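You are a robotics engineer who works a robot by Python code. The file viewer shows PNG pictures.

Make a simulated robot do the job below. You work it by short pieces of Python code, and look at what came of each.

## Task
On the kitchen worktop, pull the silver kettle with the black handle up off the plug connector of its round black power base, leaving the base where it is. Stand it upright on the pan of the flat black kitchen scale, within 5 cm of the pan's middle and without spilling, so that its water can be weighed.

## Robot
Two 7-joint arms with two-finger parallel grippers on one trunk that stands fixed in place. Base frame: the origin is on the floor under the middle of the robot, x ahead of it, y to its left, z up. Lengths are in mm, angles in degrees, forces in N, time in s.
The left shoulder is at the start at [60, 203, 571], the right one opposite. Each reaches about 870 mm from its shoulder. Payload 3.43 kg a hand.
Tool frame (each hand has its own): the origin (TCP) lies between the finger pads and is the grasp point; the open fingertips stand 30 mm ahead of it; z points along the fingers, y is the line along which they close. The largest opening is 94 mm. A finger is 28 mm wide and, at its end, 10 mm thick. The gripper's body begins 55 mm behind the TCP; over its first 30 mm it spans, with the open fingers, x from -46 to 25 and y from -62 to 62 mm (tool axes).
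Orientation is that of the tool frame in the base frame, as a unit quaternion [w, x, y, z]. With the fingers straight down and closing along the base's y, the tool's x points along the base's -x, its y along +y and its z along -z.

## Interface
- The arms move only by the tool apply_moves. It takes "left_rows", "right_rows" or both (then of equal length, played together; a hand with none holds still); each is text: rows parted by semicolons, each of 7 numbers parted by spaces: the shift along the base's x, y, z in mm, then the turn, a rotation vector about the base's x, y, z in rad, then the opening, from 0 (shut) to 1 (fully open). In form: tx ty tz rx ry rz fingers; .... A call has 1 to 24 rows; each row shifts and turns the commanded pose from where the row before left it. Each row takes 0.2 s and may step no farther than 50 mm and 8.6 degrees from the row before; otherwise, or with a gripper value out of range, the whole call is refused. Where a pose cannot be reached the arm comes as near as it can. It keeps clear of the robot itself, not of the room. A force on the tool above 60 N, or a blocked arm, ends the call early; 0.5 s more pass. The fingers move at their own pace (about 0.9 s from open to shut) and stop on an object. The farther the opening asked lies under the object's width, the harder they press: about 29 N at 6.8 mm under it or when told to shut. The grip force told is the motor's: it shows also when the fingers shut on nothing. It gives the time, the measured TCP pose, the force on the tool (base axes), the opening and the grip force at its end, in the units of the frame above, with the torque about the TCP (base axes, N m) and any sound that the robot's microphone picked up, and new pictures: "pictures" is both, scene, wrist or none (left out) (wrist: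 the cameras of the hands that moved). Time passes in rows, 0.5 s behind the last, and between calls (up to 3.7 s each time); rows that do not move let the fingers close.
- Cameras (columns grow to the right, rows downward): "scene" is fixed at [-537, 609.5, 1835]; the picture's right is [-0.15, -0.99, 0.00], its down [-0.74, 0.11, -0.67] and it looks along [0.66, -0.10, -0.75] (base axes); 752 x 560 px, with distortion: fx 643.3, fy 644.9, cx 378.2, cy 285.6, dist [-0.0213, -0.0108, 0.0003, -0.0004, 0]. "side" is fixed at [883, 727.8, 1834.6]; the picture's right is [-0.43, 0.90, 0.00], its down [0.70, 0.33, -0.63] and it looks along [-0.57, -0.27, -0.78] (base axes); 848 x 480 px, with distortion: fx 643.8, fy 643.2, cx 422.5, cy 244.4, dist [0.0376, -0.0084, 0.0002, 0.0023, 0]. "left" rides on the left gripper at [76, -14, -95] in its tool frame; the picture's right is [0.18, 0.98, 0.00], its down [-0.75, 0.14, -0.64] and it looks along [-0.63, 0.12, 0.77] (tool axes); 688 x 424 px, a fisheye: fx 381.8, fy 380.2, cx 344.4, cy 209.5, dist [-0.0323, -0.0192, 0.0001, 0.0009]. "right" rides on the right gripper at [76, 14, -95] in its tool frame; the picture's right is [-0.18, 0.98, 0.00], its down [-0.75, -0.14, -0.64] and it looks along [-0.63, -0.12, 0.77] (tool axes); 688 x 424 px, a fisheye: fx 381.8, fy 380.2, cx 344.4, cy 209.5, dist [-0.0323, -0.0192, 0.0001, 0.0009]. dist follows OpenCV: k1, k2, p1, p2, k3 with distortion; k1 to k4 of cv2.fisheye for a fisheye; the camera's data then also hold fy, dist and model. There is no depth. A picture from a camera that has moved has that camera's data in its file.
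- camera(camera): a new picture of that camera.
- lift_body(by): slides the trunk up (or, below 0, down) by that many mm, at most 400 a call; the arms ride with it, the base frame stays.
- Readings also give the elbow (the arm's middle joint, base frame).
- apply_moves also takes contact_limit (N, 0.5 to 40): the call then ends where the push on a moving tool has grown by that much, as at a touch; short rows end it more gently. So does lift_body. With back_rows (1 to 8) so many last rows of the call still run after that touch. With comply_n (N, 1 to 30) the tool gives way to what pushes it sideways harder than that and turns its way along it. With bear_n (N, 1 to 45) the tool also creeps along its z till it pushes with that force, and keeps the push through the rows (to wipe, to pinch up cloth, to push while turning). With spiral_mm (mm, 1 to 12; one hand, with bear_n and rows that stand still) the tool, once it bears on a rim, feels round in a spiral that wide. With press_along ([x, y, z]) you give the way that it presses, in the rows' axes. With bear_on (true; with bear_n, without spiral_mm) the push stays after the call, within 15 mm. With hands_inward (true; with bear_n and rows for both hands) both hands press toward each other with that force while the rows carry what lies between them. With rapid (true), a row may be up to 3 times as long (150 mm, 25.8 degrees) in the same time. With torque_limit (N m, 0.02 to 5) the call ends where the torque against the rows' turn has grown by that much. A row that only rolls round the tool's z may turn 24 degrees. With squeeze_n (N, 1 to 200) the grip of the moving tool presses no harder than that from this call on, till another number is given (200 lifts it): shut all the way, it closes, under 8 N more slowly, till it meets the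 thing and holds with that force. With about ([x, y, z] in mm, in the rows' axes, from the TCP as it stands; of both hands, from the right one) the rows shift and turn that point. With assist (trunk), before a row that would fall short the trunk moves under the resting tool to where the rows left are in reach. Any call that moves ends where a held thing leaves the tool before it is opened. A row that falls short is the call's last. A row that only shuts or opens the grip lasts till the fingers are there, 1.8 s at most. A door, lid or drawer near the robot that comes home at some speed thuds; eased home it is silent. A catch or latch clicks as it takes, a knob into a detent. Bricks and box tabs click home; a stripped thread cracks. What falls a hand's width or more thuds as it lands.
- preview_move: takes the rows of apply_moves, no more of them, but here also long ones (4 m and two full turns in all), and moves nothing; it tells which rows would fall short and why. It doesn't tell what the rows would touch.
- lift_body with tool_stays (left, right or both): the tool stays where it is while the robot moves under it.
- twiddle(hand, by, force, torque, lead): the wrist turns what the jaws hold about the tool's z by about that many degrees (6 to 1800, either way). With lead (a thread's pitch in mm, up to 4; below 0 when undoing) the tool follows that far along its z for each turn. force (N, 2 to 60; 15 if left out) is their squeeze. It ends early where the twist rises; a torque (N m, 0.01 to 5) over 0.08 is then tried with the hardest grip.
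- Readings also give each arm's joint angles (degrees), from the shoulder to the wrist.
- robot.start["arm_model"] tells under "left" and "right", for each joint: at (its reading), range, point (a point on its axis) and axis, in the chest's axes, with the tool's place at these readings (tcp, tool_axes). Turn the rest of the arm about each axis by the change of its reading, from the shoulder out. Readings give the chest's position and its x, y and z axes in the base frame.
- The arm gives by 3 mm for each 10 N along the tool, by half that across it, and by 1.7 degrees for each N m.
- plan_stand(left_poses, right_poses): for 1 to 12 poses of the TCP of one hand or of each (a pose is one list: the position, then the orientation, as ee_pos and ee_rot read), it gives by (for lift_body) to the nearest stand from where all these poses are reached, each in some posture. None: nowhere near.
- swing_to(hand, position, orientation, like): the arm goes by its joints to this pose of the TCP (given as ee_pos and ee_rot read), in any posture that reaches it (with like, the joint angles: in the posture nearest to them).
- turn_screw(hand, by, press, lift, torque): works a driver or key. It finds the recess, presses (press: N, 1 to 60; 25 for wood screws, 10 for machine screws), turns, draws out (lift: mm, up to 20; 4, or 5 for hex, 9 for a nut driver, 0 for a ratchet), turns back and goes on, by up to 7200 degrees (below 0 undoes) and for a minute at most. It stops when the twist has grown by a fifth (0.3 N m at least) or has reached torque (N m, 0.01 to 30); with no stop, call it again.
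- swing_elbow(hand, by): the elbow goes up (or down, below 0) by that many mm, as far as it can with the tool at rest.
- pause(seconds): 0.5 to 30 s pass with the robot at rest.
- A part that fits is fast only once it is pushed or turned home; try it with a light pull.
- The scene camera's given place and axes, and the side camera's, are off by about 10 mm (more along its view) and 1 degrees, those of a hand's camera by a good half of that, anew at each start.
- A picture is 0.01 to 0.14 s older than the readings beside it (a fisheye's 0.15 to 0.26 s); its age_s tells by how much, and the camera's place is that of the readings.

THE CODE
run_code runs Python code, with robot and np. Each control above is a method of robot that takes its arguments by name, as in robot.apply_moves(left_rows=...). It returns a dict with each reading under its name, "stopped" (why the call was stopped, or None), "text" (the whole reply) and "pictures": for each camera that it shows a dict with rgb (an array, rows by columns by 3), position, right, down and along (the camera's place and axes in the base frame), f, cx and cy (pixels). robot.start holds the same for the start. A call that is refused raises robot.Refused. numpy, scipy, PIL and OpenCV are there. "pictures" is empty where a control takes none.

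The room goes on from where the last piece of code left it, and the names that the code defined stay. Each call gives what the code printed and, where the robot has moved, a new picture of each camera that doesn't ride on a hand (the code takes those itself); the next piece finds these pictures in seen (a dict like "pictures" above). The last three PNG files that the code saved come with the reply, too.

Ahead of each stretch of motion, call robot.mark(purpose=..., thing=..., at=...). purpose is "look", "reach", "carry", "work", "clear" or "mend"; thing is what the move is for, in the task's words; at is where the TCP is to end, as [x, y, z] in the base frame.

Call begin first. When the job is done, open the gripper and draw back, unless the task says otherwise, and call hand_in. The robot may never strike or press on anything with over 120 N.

Request:
begin()

```text
The code runs in /workdir/runs/start0.
clock: 0.0
left_ee_pos: [425.2, 202.8, 856.4]
left_ee_rot: [0.0, 0.0, 1.0, 0.001]
left_wrist_force: [-0.2, 0.4, 0.6]
left_torque: [0.0, -0.04, 0.02]
left_opening: 93.9
left_gripper_force: 0.0
left_joint angles: [-33.9, 13.0, -12.4, 58.6, -17.6, 115.2, 15.0]
left_elbow: [157.8, 262.6, 894.7]
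right_ee_pos: [423.6, -203.1, 857.5]
right_ee_rot: [0.0, -0.001, 1.0, 0.0]
right_wrist_force: [-0.7, -0.2, -0.1]
right_torque: [-0.01, 0.0, -0.01]
right_opening: 93.9
right_gripper_force: 0.0
right_joint angles: [-45.1, 14.1, -28.6, 58.3, -13.8, 114.6, 11.7]
right_elbow: [153.0, -249.5, 900.3]
trunk travel left (down, up): [-126.0, 124.0]
chest position: [0.8, 0.0, 569.7]
chest axes: [[1.0, 0.0, -0.002], [0.0, 1.0, -0.0001], [0.002, 0.0001, 1.0]]
at 0 s; pictures: scene, side
```

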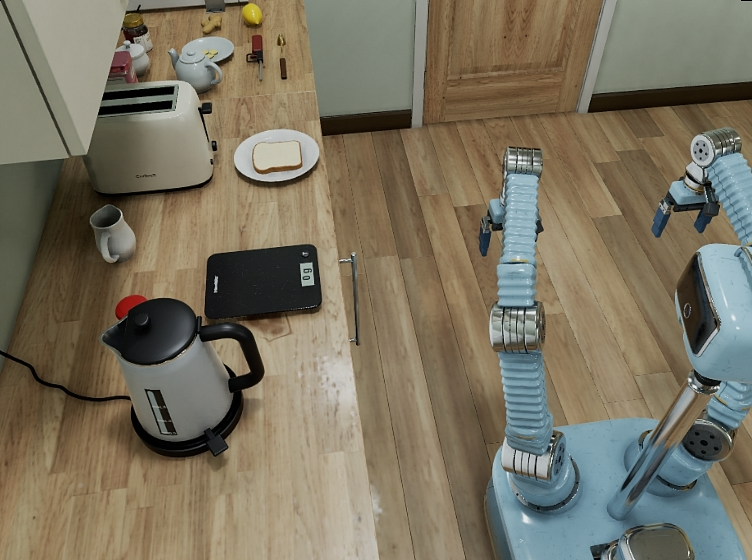

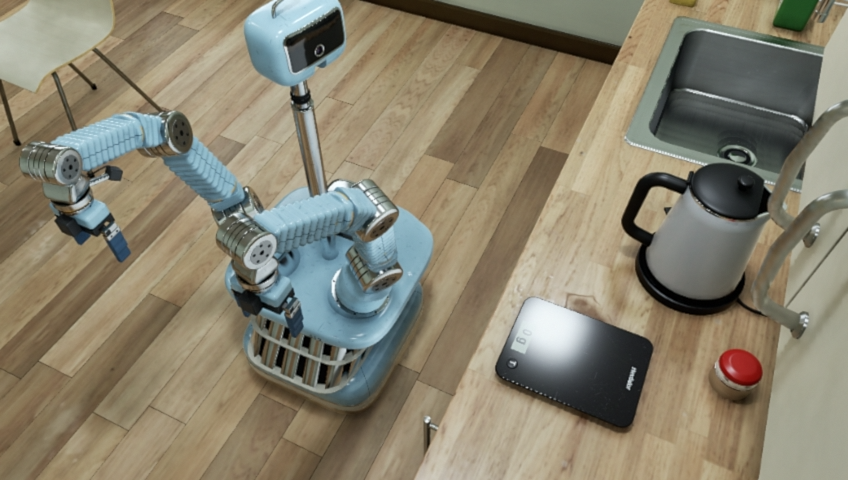

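```python
import cv2, json
from PIL import Image
S=robot.start
print(S.keys())
print(S['text'])
print(json.dumps(S['arm_model'],default=str))
P=S['pictures']
for k,v in P.items():
    print(k,{a:(b if a!='rgb' else b.shape) for a,b in v.items()})
def crop(p,box,name,s=4):
    im=Image.fromarray(p['rgb']).crop(box); im=im.resize((im.width*s,im.height*s),Image.BICUBIC); im.save(name)
crop(P['scene'],(80,230,340,470),'a.png',4)
crop(P['side'],(480,140,800,440),'b.png',4)
```

```text
dict_keys(['stopped', 'text', 'clock', 'left_ee_pos', 'left_ee_rot', 'left_wrist_force', 'left_torque', 'left_opening', 'left_gripper_force', 'left_joint angles', 'left_elbow', 'right_ee_pos', 'right_ee_rot', 'right_wrist_force', 'right_torque', 'right_opening', 'right_gripper_force', 'right_joint angles', 'right_elbow', 'trunk travel left (down, up)', 'chest position', 'chest axes', 'pictures', 'arm_model'])
clock: 0.0
left_ee_pos: [425.2, 202.8, 856.4]
left_ee_rot: [0.0, 0.0, 1.0, 0.001]
left_wrist_force: [-0.2, 0.4, 0.6]
left_torque: [0.0, -0.04, 0.02]
left_opening: 93.9
left_gripper_force: 0.0
left_joint angles: [-33.9, 13.0, -12.4, 58.6, -17.6, 115.2, 15.0]
left_elbow: [157.8, 262.6, 894.7]
right_ee_pos: [423.6, -203.1, 857.5]
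right_ee_rot: [0.0, -0.001, 1.0, 0.0]
right_wrist_force: [-0.7, -0.2, -0.1]
right_torque: [-0.01, 0.0, -0.01]
right_opening: 93.9
right_gripper_force: 0.0
right_joint angles: [-45.1, 14.1, -28.6, 58.3, -13.8, 114.6, 11.7]
right_elbow: [153.0, -249.5, 900.3]
trunk travel left (down, up): [-126.0, 124.0]
chest position: [0.8, 0.0, 569.7]
chest axes: [[1.0, 0.0, -0.002], [0.0, 1.0, -0.0001], [0.002, 0.0001, 1.0]]
{"left": {"at": [-33.87, 12.98, -12.39, 58.56, -17.6, 115.18, 14.96], "range": [[-129.0, 129.0], [-84.0, 118.0], [-147.0, 147.0], [2.0, 147.0], [-164.0, 164.0], [-115.0, 115.0], [-172.0, 172.0]], "point": [[59.2, 147.3, -150.9], [58.9, 202.8, 1.2], [77.9, 225.1, 99.9], [155.5, 262.2, 327.2], [232.4, 253.0, 402.1], [420.4, 202.7, 494.5], [420.7, 202.7, 424.5]], "axis": [[-0.0018, 0.3428, 0.9394], [0.5578, 0.78, -0.2836], [-0.1847, -0.2165, -0.9587], [0.3713, 0.8878, -0.272], [-0.8727, 0.2336, -0.4288], [0.258, 0.9661, 0.0012], [-0.0038, -0.0002, 1.0]], "slides": [false, false, false, false, false, false, false], "tcp": [421.2, 202.8, 289.5], "tool_axes": [[-1.0, -0.0002, -0.0038], [-0.0002, 1.0, 0.0002], [0.0038, 0.0002, -1.0]]}, "right": {"at": [-45.11, 14.05, -28.58, 58.28, -13.79, 114.56, 11.7], "range": [[-129.0, 129.0], [-84.0, 118.0], [-147.0, 147.0], [2.0, 147.0], [-164.0, 164.0], [-115.0, 115.0], [-172.0, 172.0]], "point": [[59.2, -147.3, -150.9], [58.9, -202.9, 1.2], [76.3, -220.5, 101.1], [151.4, -249.8, 330.4], [228.7, -242.6, 405.0], [420.2, -202.7, 495.3], [420.5, -202.8, 425.3]], "axis": [[0.0018, 0.343, -0.9394], [-0.709, 0.6629, 0.2407], [0.1695, -0.1711, 0.9706], [-0.2951, 0.9308, 0.2156], [0.889, 0.1848, 0.4191], [-0.2031, 0.9792, -0.0009], [0.0039, -0.0001, -1.0]], "slides": [false, false, false, false, false, false, false], "tcp": [421.0, -202.8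, 290.3], "tool_axes": [[-1.0, -0.0002, -0.0039], [-0.0002, 1.0, -0.0001], [0.0039, -0.0001, -1.0]]}}
scene {'position': array([-537. ,  609.5, 1835. ]), 'right': array([-0.1509, -0.9885,  0.    ]), 'down': array([-0.7379,  0.1126, -0.6655]), 'along': array([ 0.6578, -0.1004, -0.7464]), 'f': 643.3, 'cx': 378.2, 'cy': 285.6, 'fy': 644.9, 'dist': array([-0.0213, -0.0108,  0.0003, -0.0004,  0.    ]), 'model': 'radial', 'age_s': 0.055, 'rgb': (560, 752, 3)}
right {'position': array([ 346.6, -187.6,  951.9]), 'right': array([ 1.832e-01,  9.831e-01, -1.000e-04]), 'down': array([ 0.7539, -0.1404,  0.6418]), 'along': array([ 0.631 , -0.1175, -0.7668]), 'f': 381.8, 'cx': 344.4, 'cy': 209.5, 'fy': 380.2, 'dist': array([-0.0323, -0.0192,  0.0001,  0.0009]), 'model': 'fisheye', 'age_s': 0.223, 'rgb': (424, 688, 3)}
left {'position': array([348.3, 188.7, 951.9]), 'right': array([-1.822e-01,  9.833e-01, -4.000e-04]), 'down': array([0.7542, 0.1401, 0.6416]), 'along': array([ 0.6308,  0.1166, -0.767 ]), 'f': 381.8, 'cx': 344.4, 'cy': 209.5, 'fy': 380.2, 'dist': array([-0.0323, -0.0192,  0.0001,  0.0009]), 'model': 'fisheye', 'age_s': 0.25, 'rgb': (424, 688, 3)}
side {'position': array([ 883. ,  727.8, 1834.6]), 'right': array([-0.4259,  0.9048,  0.    ]), 'down': array([ 0.7013,  0.3302, -0.6318]), 'along': array([-0.5716, -0.2691, -0.7751]), 'f': 643.8, 'cx': 422.5, 'cy': 244.4, 'fy': 643.2, 'dist': array([ 0.0376, -0.0084,  0.0002,  0.0023,  0.    ]), 'model': 'radial', 'age_s': 0.088, 'rgb': (480, 848, 3)}
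at 0 s; pictures: a.png, b.png
```

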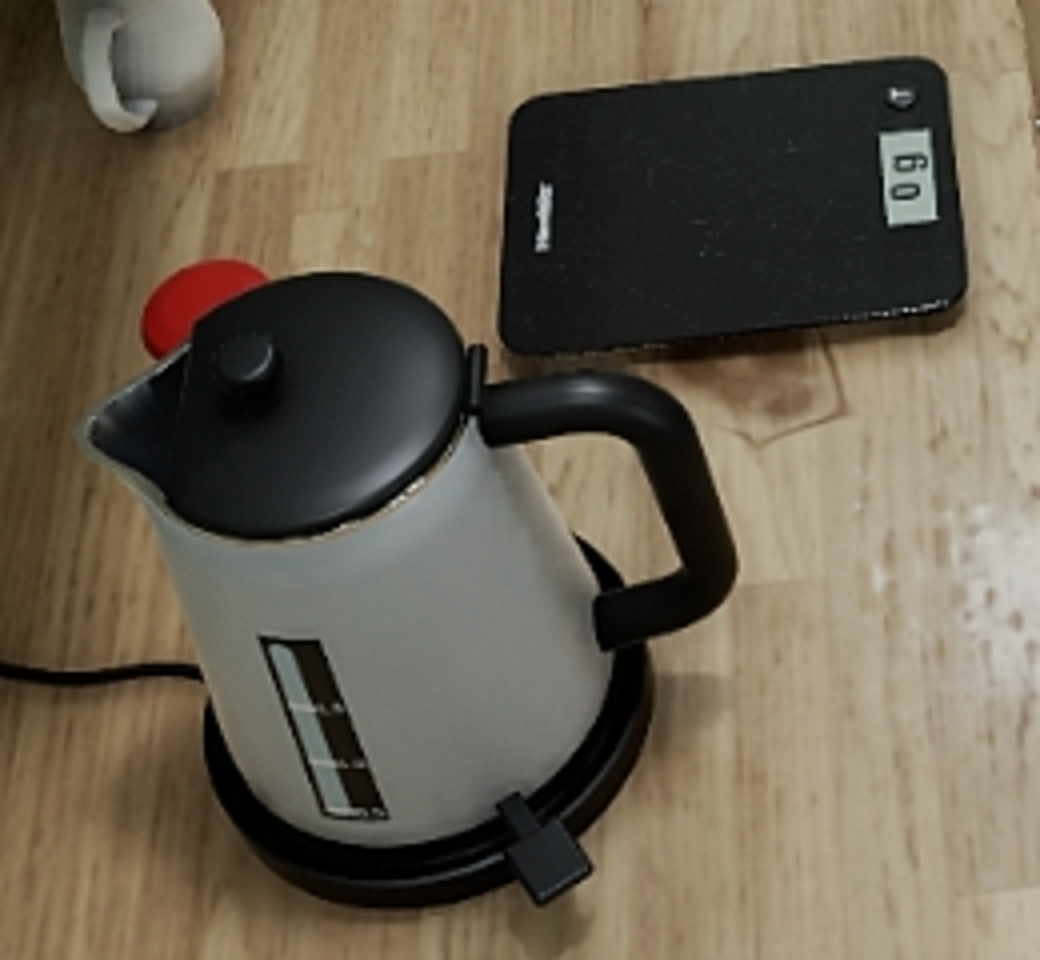

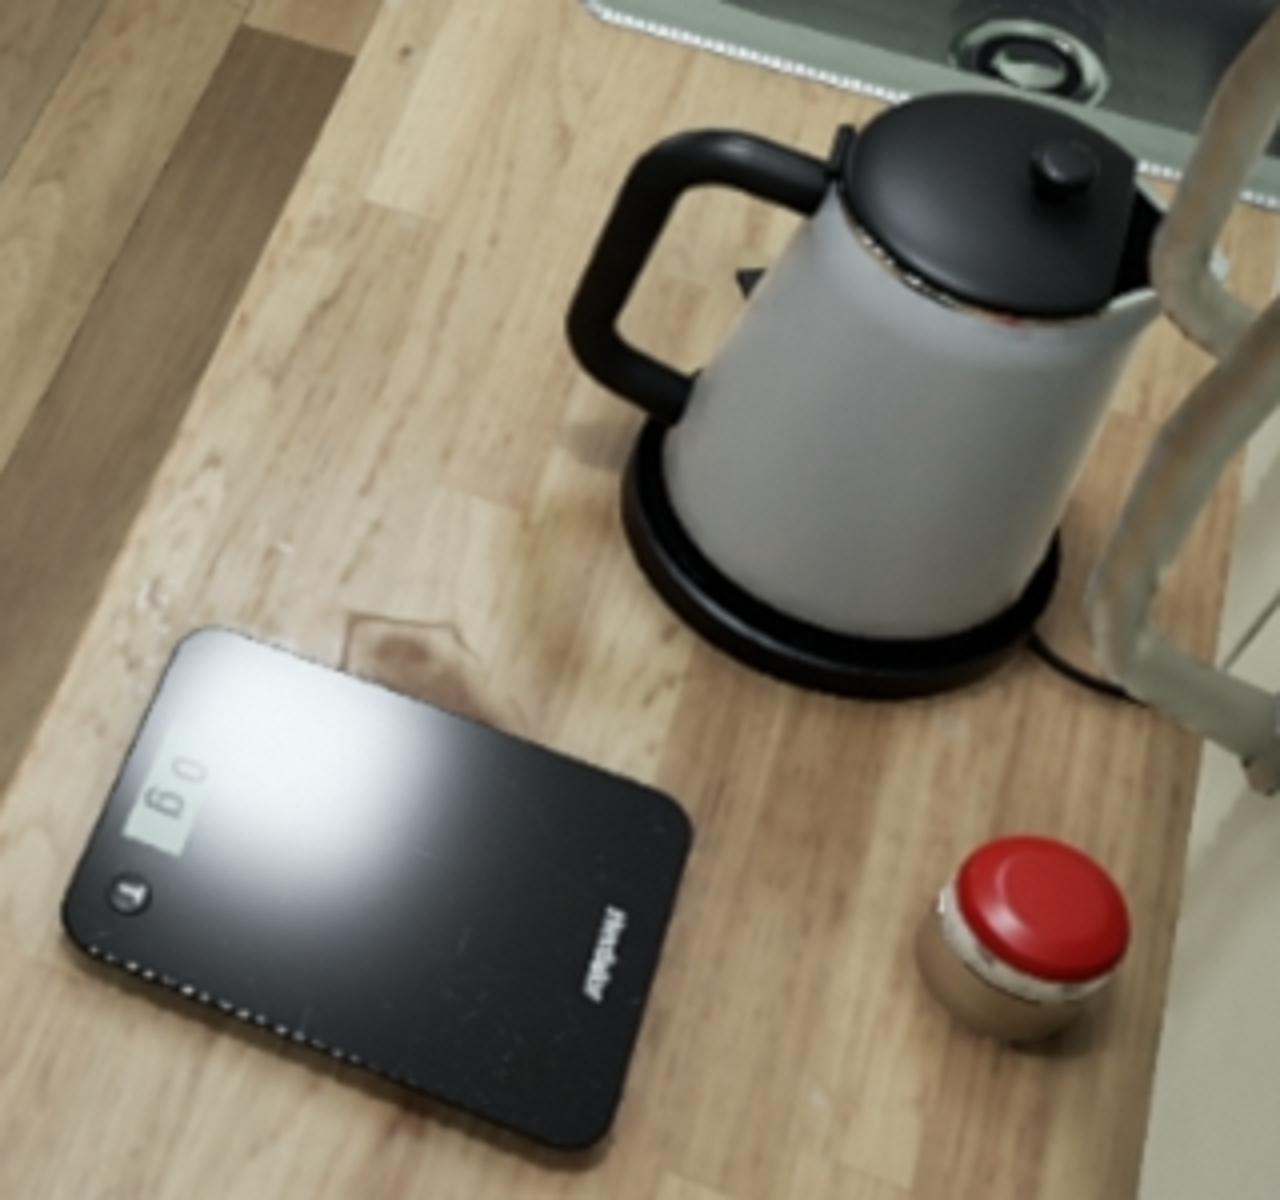

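```python
def ray(p,u,v):
    K=np.array([[p['f'],0,p['cx']],[0,p.get('fy',p['f']),p['cy']],[0,0,1]])
    pt=np.array([[[u,v]]],float)
    if p.get('model')=='fisheye': x=cv2.fisheye.undistortPoints(pt,K,np.array(p['dist'],float))[0,0]
    else: x=cv2.undistortPoints(pt,K,np.array(p['dist'],float))[0,0]
    d=x[0]*np.array(p['right'])+x[1]*np.array(p['down'])+np.array(p['along'])
    return np.array(p['position'],float),d/np.linalg.norm(d)
def proj(p,X):
    X=np.atleast_2d(np.array(X,float))-p['position']
    c=np.stack([X@p['right'],X@p['down'],X@p['along']],1)
    K=np.array([[p['f'],0,p['cx']],[0,p.get('fy',p['f']),p['cy']],[0,0,1]])
    if p.get('model')=='fisheye': return cv2.fisheye.projectPoints(c[None],np.zeros(3),np.zeros(3),K,np.array(p['dist'],float))[0].reshape(-1,2)
    return cv2.projectPoints(c,np.zeros(3),np.zeros(3),K,np.array(p['dist'],float))[0].reshape(-1,2)
def tri(rs):
    A=np.zeros((3,3));b=np.zeros(3)
    for o,d in rs:
        M=np.eye(3)-np.outer(d,d);A+=M;b+=M@o
    X=np.linalg.solve(A,b)
    return X,[round(float(np.linalg.norm(np.cross(X-o,d))),1) for o,d in rs]
def onz(p,u,v,z):
    o,d=ray(p,u,v); return o+d*(z-o[2])/d[2]
sc=lambda u,v:(80+(u+.5)/4-.5,230+(v+.5)/4-.5)
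sd=lambda u,v:(480+(u+.5)/4-.5,140+(v+.5)/4-.5)
np.set_printoptions(precision=1,suppress=True)
pts={'knob':((243,356),(1066,161)),'T':((902,96),(129,892)),'disp':((908,178),(172,797)),'logo':((544,216),(606,953)),'hinge':((477,380),(840,155)),'red':((207,313),(1043,903)),
'htop_root':((487,415),(825,187)),'hbot_root':((600,625),(682,402)),'hcorner_top':((655,415),(665,168)),'hcorner_bot':((706,585),(592,335)),'switch':((591,868),(737,272))}
for k,(a,b) in pts.items():
    print(k,*tri([ray(P['scene'],*sc(*a)),ray(P['side'],*sd(*b))]))
Image.fromarray(P['left']['rgb']).save('l.png')
crop(P['scene'],(0,0,752,560),'a.png',2)
crop(P['side'],(0,0,848,480),'b.png',2)
```

```text
knob [  62.   860.2 1145.3] [10.0, 10.0]
T [370.3 630.  923.8] [12.5, 12.5]
disp [319.1 630.9 919.2] [12.0, 12.0]
logo [317.9 805.2 924.5] [12.9, 12.9]
hinge [  61.   786.8 1118. ] [10.8, 10.8]
red [250.4 944.5 960. ] [11.5, 11.5]
htop_root [  59.8  786.9 1099.2] [10.7, 10.7]
hbot_root [ 59.4 770.3 957.8] [10.3, 10.3]
hcorner_top [  60.3  728.5 1086.2] [10.5, 10.5]
hcorner_bot [ 57.3 725.1 978.9] [10.4, 10.4]
switch [-41.2 776.1 945.2] [10.5, 10.5]
at 0 s; pictures: l.png, a.png, b.png
```

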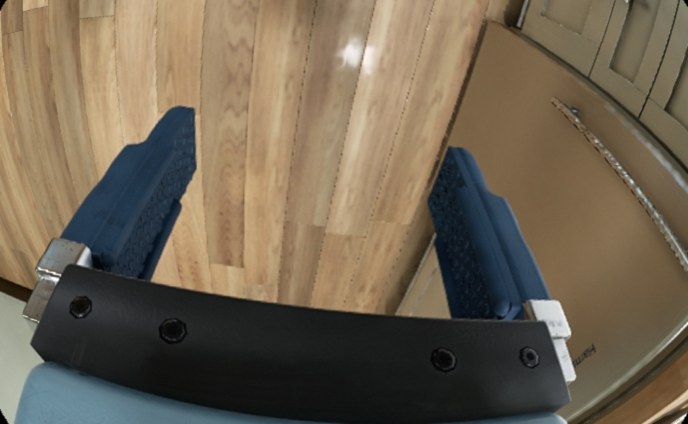

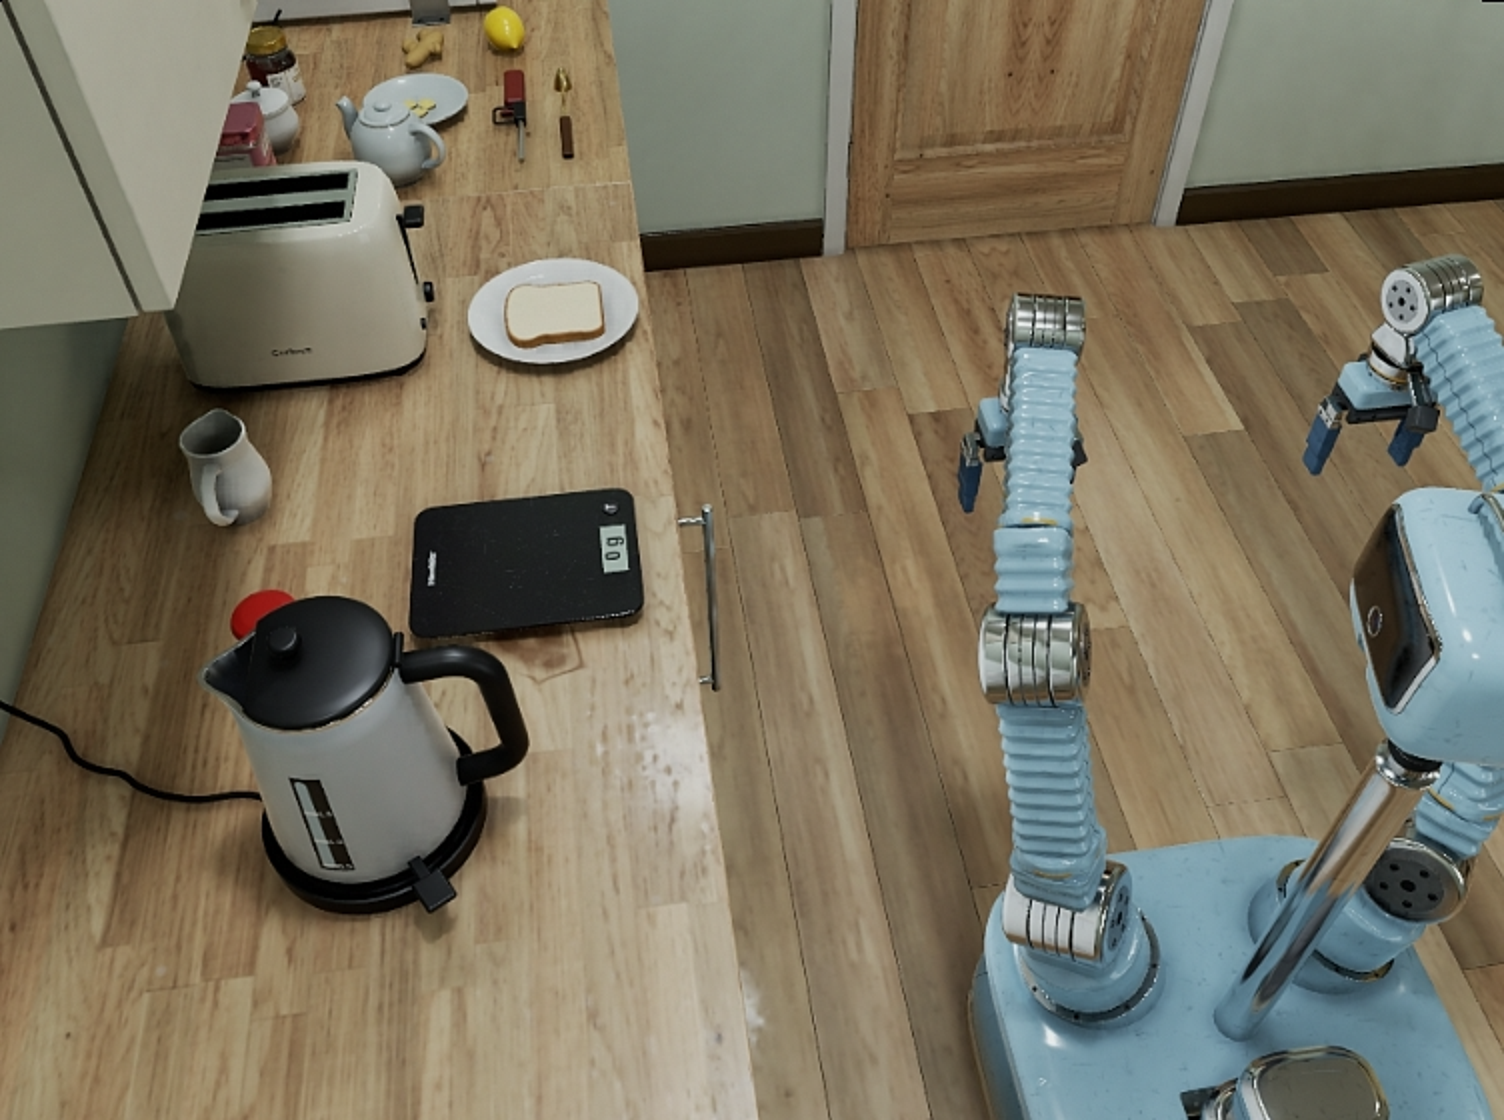

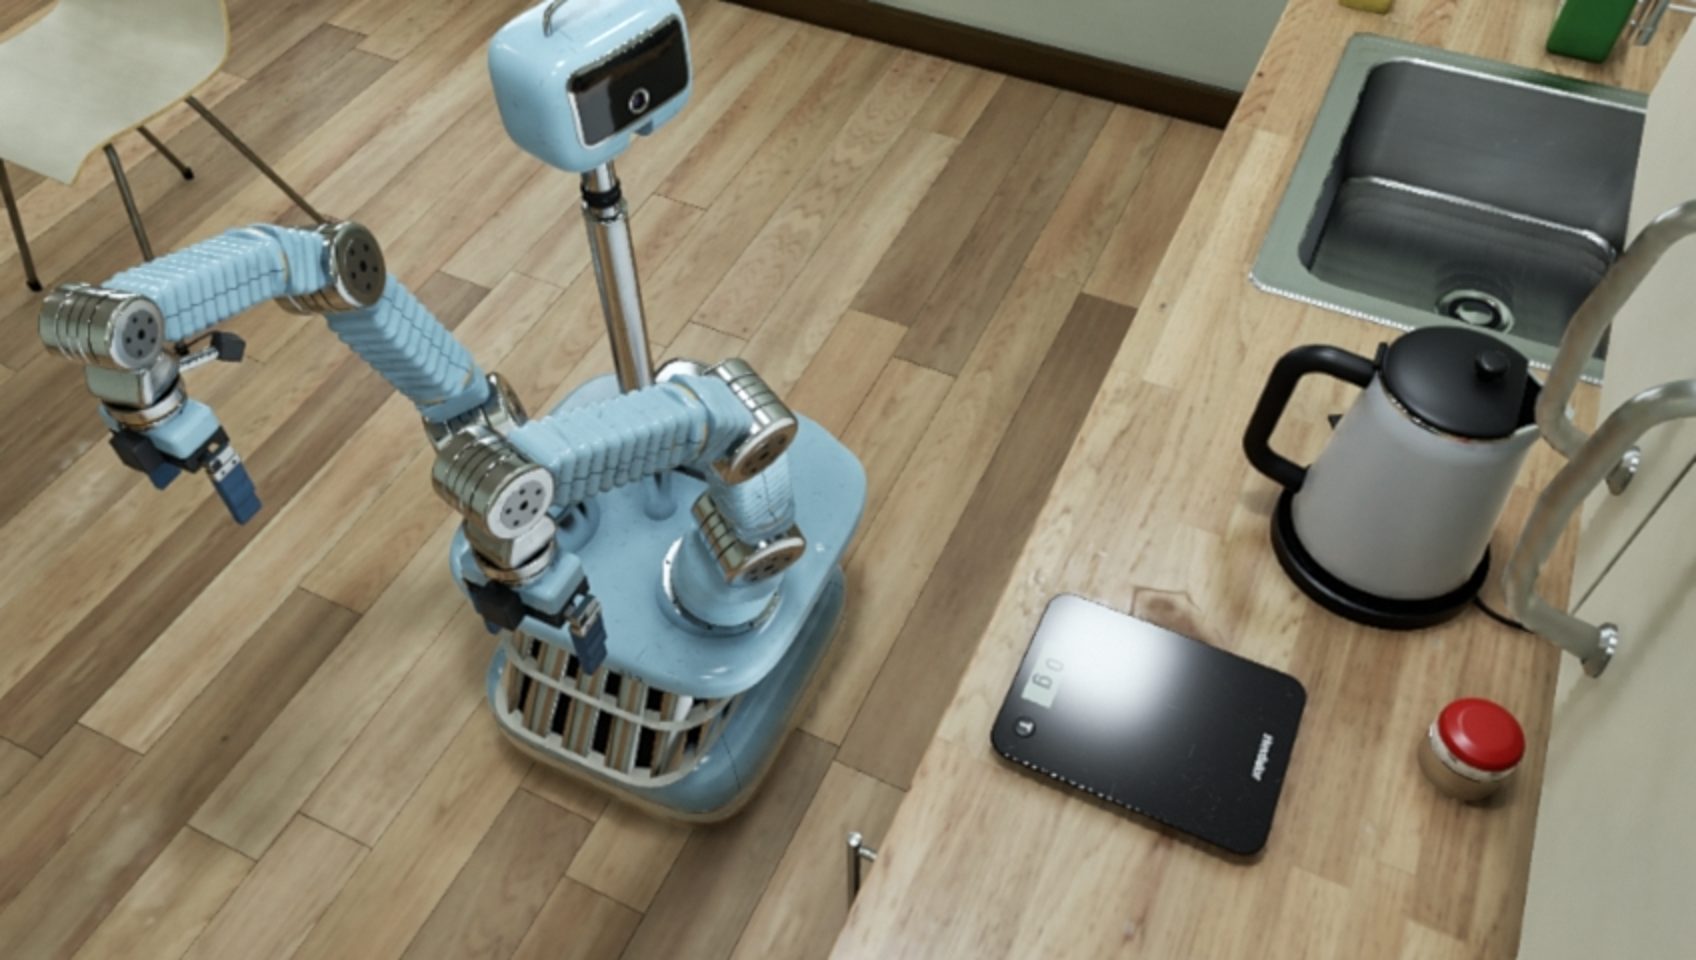

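```python
def avg(cam,n=8):
    ps=[robot.camera(camera=cam)['pictures'][cam] for _ in range(n)]
    p=dict(ps[-1]); p['rgb']=np.clip(np.mean([q['rgb'].astype(float) for q in ps],0)+.5,0,255).astype(np.uint8); return p
A0={c:avg(c,4) for c in ['scene','side','left']}
def cropg(p,box,name,s=4,g=0.6,grid=10,marks=None):
    from PIL import ImageDraw
    a=(255*(p['rgb']/255.)**g).astype(np.uint8)
    im=Image.fromarray(a).crop(box); im=im.resize((im.width*s,im.height*s),Image.BICUBIC)
    d=ImageDraw.Draw(im)
    if marks is not None:
        for (u,v) in marks:
            x=(u-box[0]+.5)*s-.5;y=(v-box[1]+.5)*s-.5
            d.ellipse([x-2,y-2,x+2,y+2],fill=(255,0,0))
    if name: im.save(name)
    return im
def tips(pos): 
    pos=np.array(pos); return [pos+[dx,sy*dy,-30] for dx in(-14,14) for sy in(-1,1) for dy in (47,57)]
T=tips(S['left_ee_pos'])+tips(S['right_ee_pos'])
cropg(A0['side'],(10,130,160,280),'a.png',7,marks=proj(A0['side'],T))
cropg(A0['side'],(200,200,350,350),'b.png',7,marks=proj(A0['side'],T))
cropg(A0['scene'],(460,110,752,280),'c.png',5,marks=proj(A0['scene'],T))
```

```text
at 0 s; pictures: a.png, b.png, c.png
```

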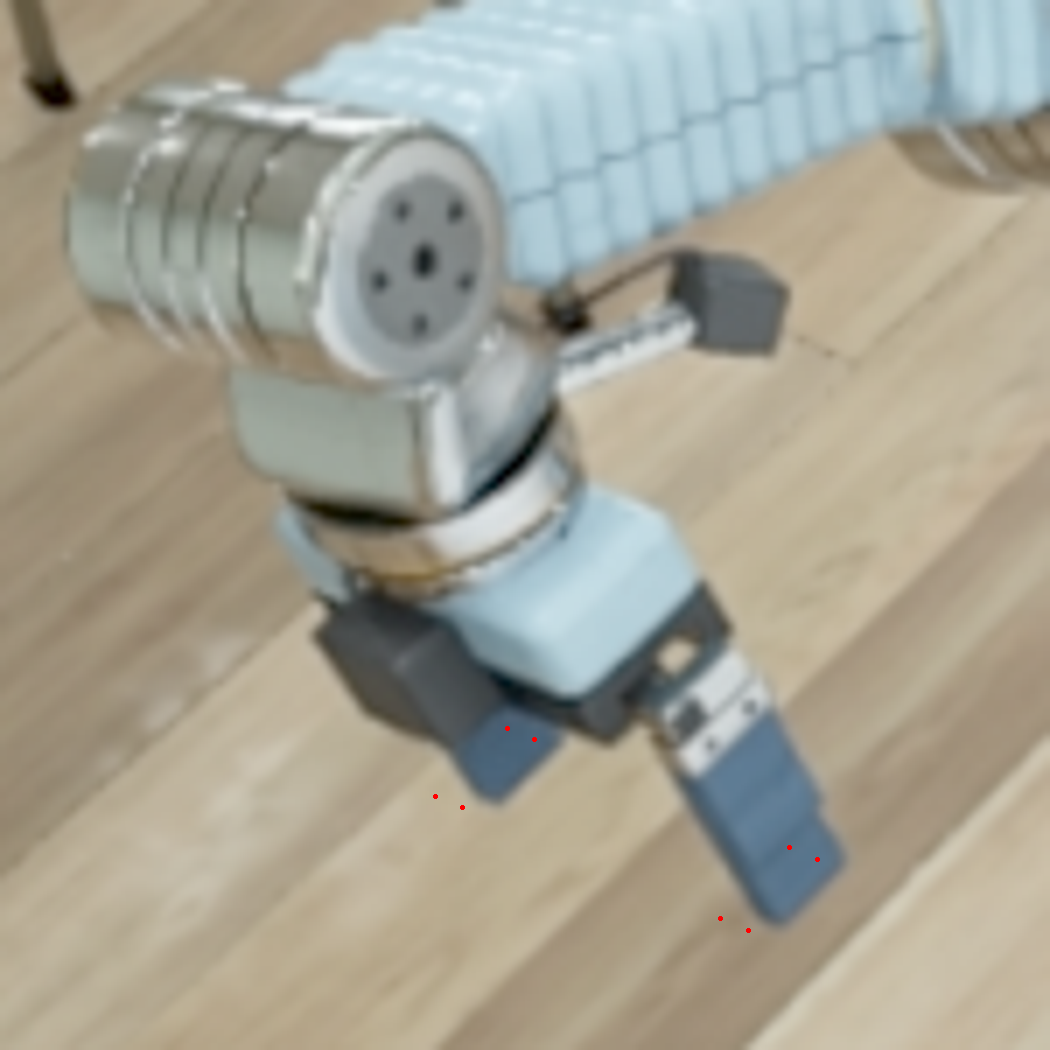

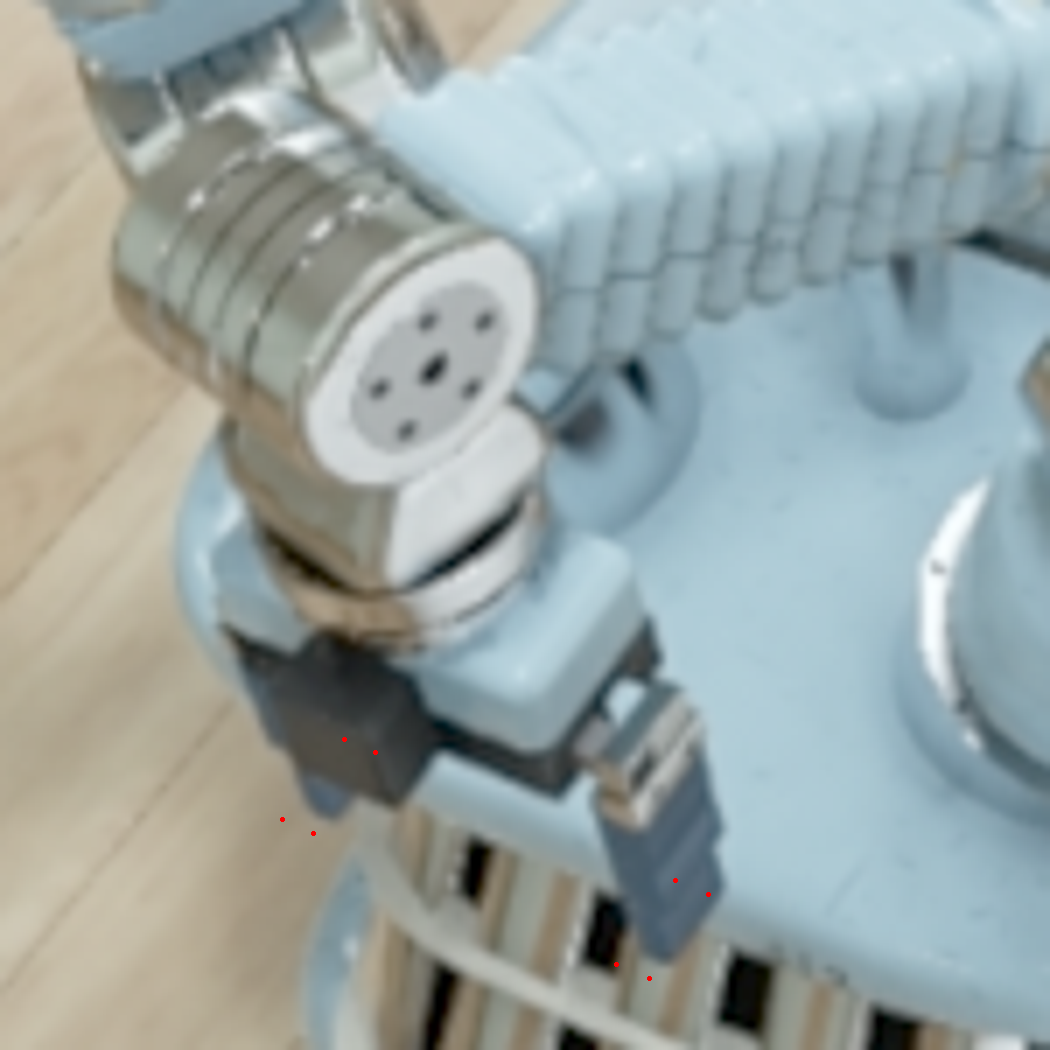

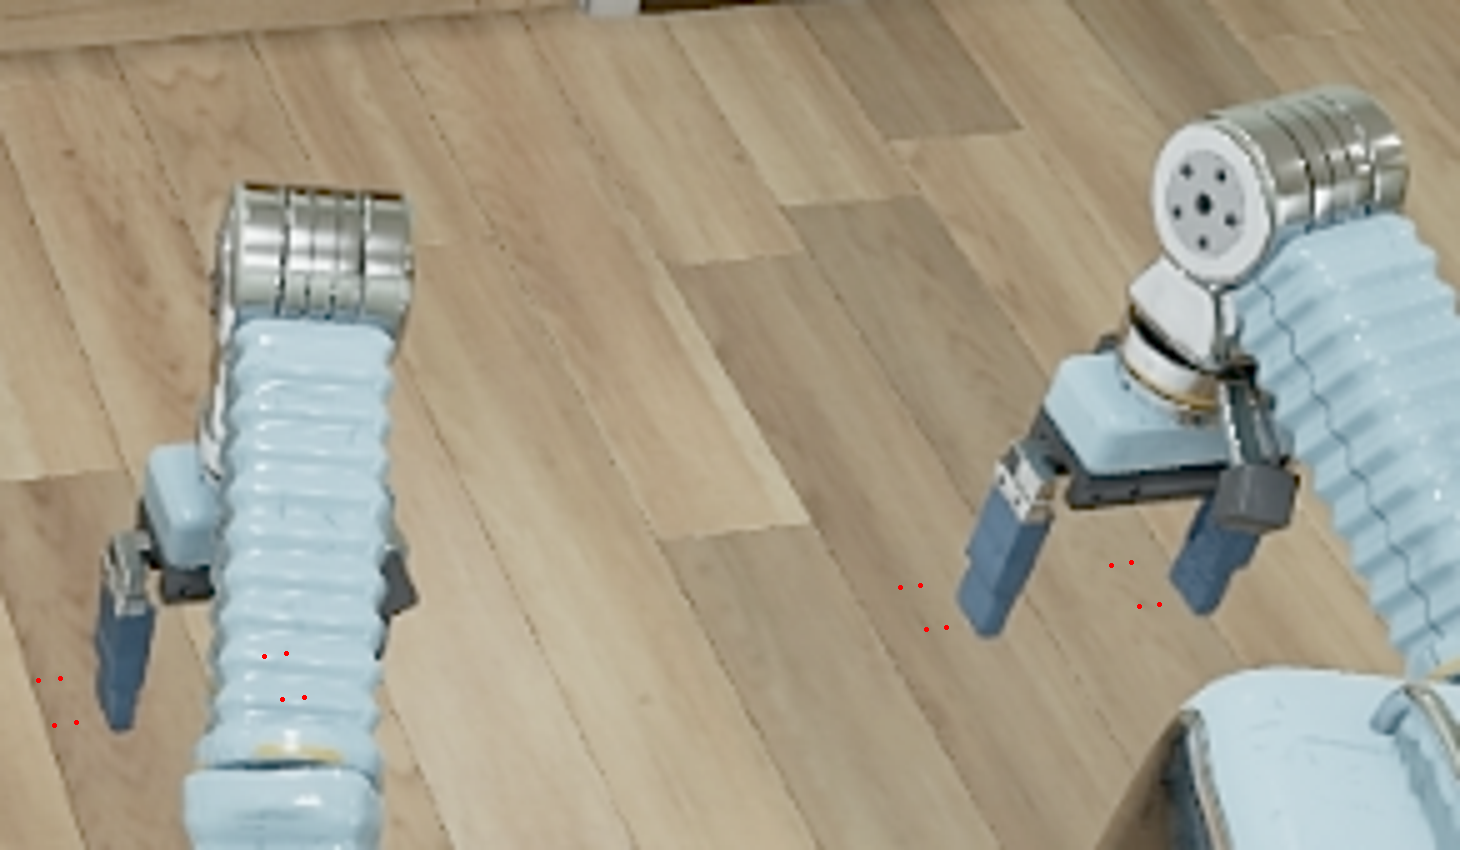

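```python
from scipy.spatial.transform import Rotation as Rot
from scipy.optimize import least_squares
def un(o,s): return lambda u,v:(o[0]+(u+.5)/s-.5,o[1]+(v+.5)/s-.5)
fa,fb,fc=un((10,130),7),un((200,200),7),un((460,110),5)
L=np.array(S['left_ee_pos']);Rr=np.array(S['right_ee_pos'])
known=[('side',Rr+[14,57,-30],fa(780,929)),('side',Rr+[-14,57,-30],fa(848,859)),('side',Rr+[14,-47,-30],fa(497,806)),('side',Rr+[-14,-47,-30],fa(565,740)),
('side',L+[14,57,-30],fb(668,966)),('side',L+[-14,57,-30],fb(726,884)),('side',L+[14,-47,-30],fb(334,822)),
('scene',L+[-14,57,-30],fc(109,732)),('scene',L+[-14,47,-30],fc(131,729)),('scene',Rr+[-14,57,-30],fc(980,639)),('scene',Rr+[-14,47,-30],fc(1000,637)),('scene',Rr+[14,57,-30],fc(955,598)),
('scene',Rr+[-14,-47,-30],fc(1194,617)),('scene',Rr+[-14,-57,-30],fc(1214,614)),('scene',Rr+[14,-47,-30],fc(1167,577))]
shared={k:(sc(*a),sd(*b)) for k,(a,b) in pts.items() if k in('knob','T','disp','logo','hinge','red','switch')}
def adj(p,x):
    q=dict(p);R=Rot.from_rotvec(np.radians(x[3:6])).as_matrix()
    q['position']=p['position']+x[:3]
    for k in('right','down','along'): q[k]=R@p[k]
    return q
wl=L+[0,0,205];wr=Rr+[0,0,205];al=np.array([0.258,0.9661,0]);ar=np.array([-0.2031,0.9792,0])
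def res(x):
    C={'scene':adj(P['scene'],x[:6]),'side':adj(P['side'],x[6:12])};h=x[12]
    r=[]
    for c,X,uv in known+[('side',wr+h*ar,fa(424,261)),('scene',wr+h*ar,fc(1203,204)),('side',wl+h*al,fb(433,370))]: r+=list((proj(C[c],X)[0]-uv)/0.5)
    for k,(a,b) in shared.items():
        X,_=tri([ray(C['scene'],*a),ray(C['side'],*b)])
        r+=list((proj(C['scene'],X)[0]-a)/0.5)+list((proj(C['side'],X)[0]-b)/0.5)
    r+=list(x[0:3]/10)+list(x[3:6]/0.8)+list(x[6:9]/10)+list(x[9:12]/0.8)
    return np.array(r)
o=least_squares(res,np.r_[np.zeros(12),35],diff_step=None,x_scale=1.0,jac='3-point');xc=o.x
np.set_printoptions(precision=2,suppress=True)
print(xc,o.cost)
C={'scene':adj(A0['scene'],xc[:6]),'side':adj(A0['side'],xc[6:12])}
for k,(a,b) in pts.items():
    print(k,*tri([ray(C['scene'],*sc(*a)),ray(C['side'],*sd(*b))]))
cropg(C['scene'],(170,300,290,420),'a.png',9,g=0.45)
cropg(C['side'],(605,155,715,265),'b.png',9,g=0.45)
```

```text
[-3.18 13.57  7.25  0.18 -0.03  0.55  3.56  5.14  8.17 -0.24 -0.28 -0.
 38.48] 6.639156474313156
knob [  61.49  873.55 1146.11] [0.3, 0.3]
T [375.28 643.21 925.27] [0.3, 0.3]
disp [323.83 643.86 920.29] [0.0, 0.0]
logo [320.76 819.38 924.15] [0.7, 0.7]
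hinge [  61.84  799.59 1118.8 ] [0.5, 0.5]
red [251.01 959.62 958.76] [0.4, 0.4]
htop_root [  60.64  799.69 1099.87] [0.3, 0.3]
hbot_root [ 60.97 782.97 957.19] [0.6, 0.6]
hcorner_top [  62.11  740.9  1087.02] [0.1, 0.1]
hcorner_bot [ 59.39 737.42 978.67] [0.3, 0.3]
switch [-40.34 788.31 943.9 ] [0.0, 0.0]
at 0 s; pictures: a.png, b.png
```

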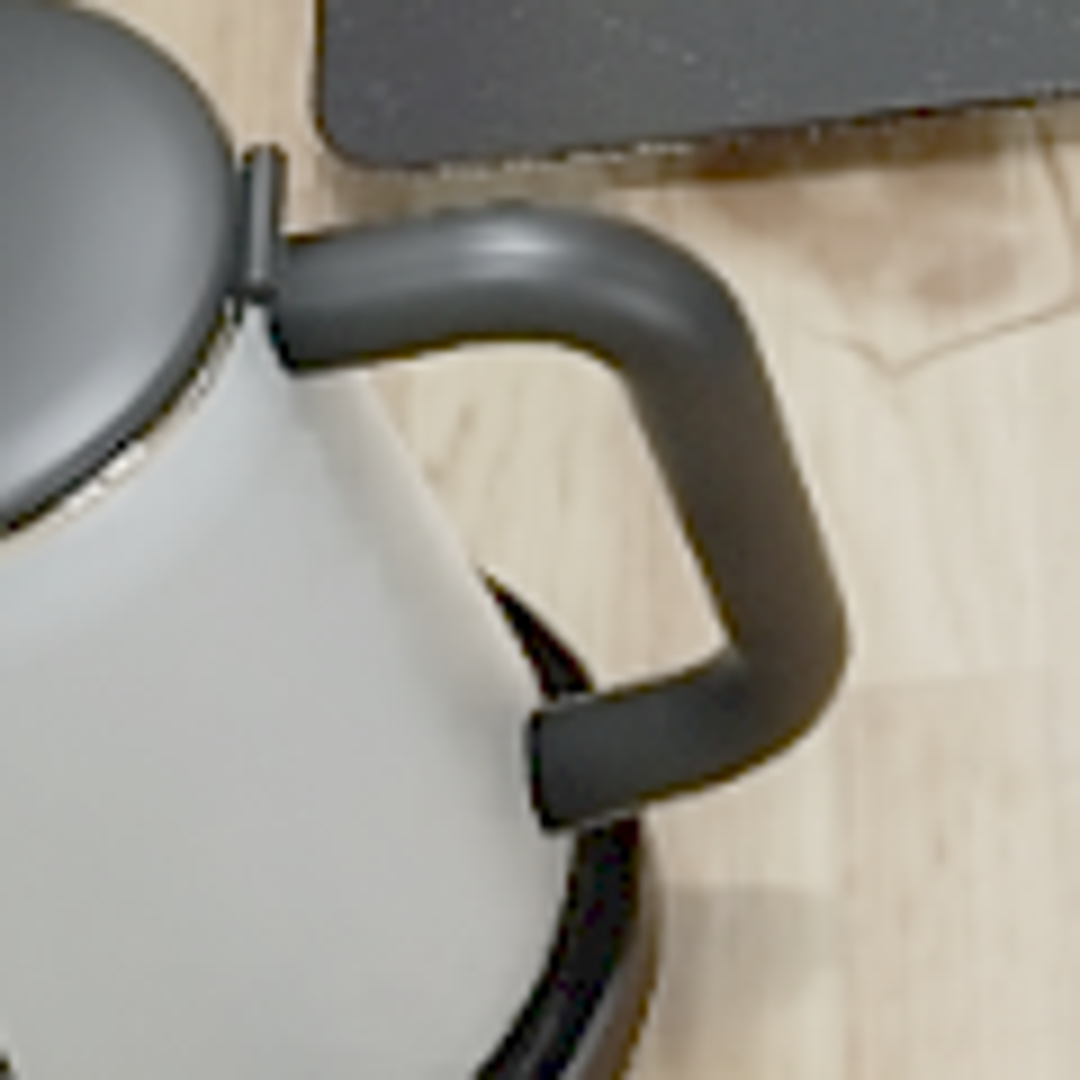

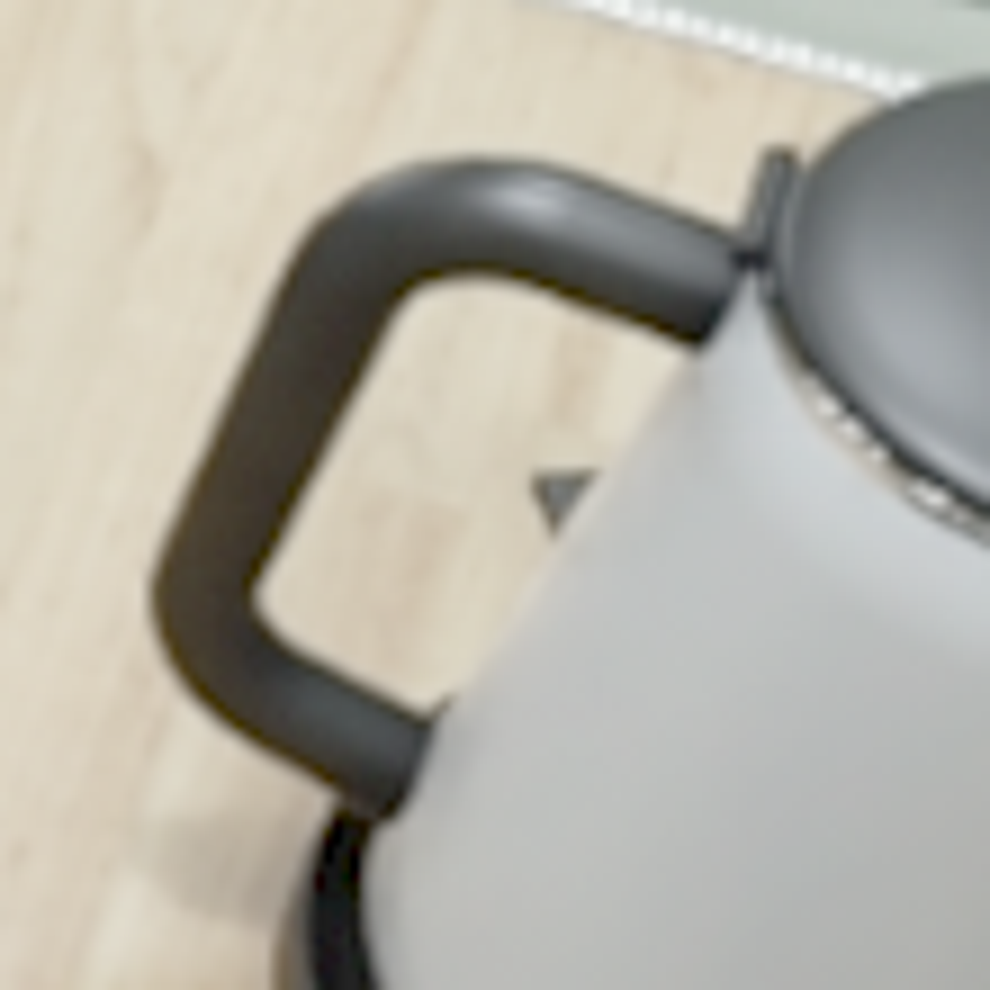

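```python
def rect(p,o,eu,ev,w,h,s=4,g=0.55,grid=20):
    o,eu,ev=map(lambda a:np.array(a,float),(o,eu,ev))
    U,V=np.meshgrid(np.arange(int(w*s))/s,np.arange(int(h*s))/s)
    X=o+U[...,None]*eu+V[...,None]*ev
    m=proj(p,X.reshape(-1,3)).reshape(U.shape+(2,)).astype(np.float32)
    a=cv2.remap(p['rgb'],m[...,0],m[...,1],cv2.INTER_CUBIC)
    a=(255*(a/255.)**g).astype(np.uint8);b=a.copy()
    iu=int(np.argmax(abs(eu)));iv=int(np.argmax(abs(ev)))
    for u in range(0,int(w),grid):
        cv2.line(b,(int(u*s),0),(int(u*s),a.shape[0]),(0,0,255),1)
    for v in range(0,int(h),grid):
        cv2.line(b,(0,int(v*s)),(a.shape[1],int(v*s)),(0,0,255),1)
    a=cv2.addWeighted(a,.7,b,.3,0)
    for u in range(0,int(w),grid): cv2.putText(a,'%d'%(o+u*eu)[iu],(int(u*s)+2,12),0,.4,(255,0,0),1)
    for v in range(grid,int(h),grid): cv2.putText(a,'%d'%(o+v*ev)[iv],(2,int(v*s)-2),0,.4,(255,0,0),1)
    return a
Image.fromarray(np.hstack([rect(C[c],[61,700,1160],[0,1,0],[0,0,-1],160,260,4) for c in C])).save('a.png')
Image.fromarray(np.hstack([rect(C[c],[200,880,922],[1,0,0],[0,-1,0],240,320,3) for c in C])).save('b.png')
Image.fromarray(np.vstack([rect(C[c],[-200,1100,900],[1,0,0],[0,-1,0],900,600,1.2,g=0.8,grid=50) for c in C])).save('c.png')
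```

```text
at 0 s; pictures: a.png, b.png, c.png
```

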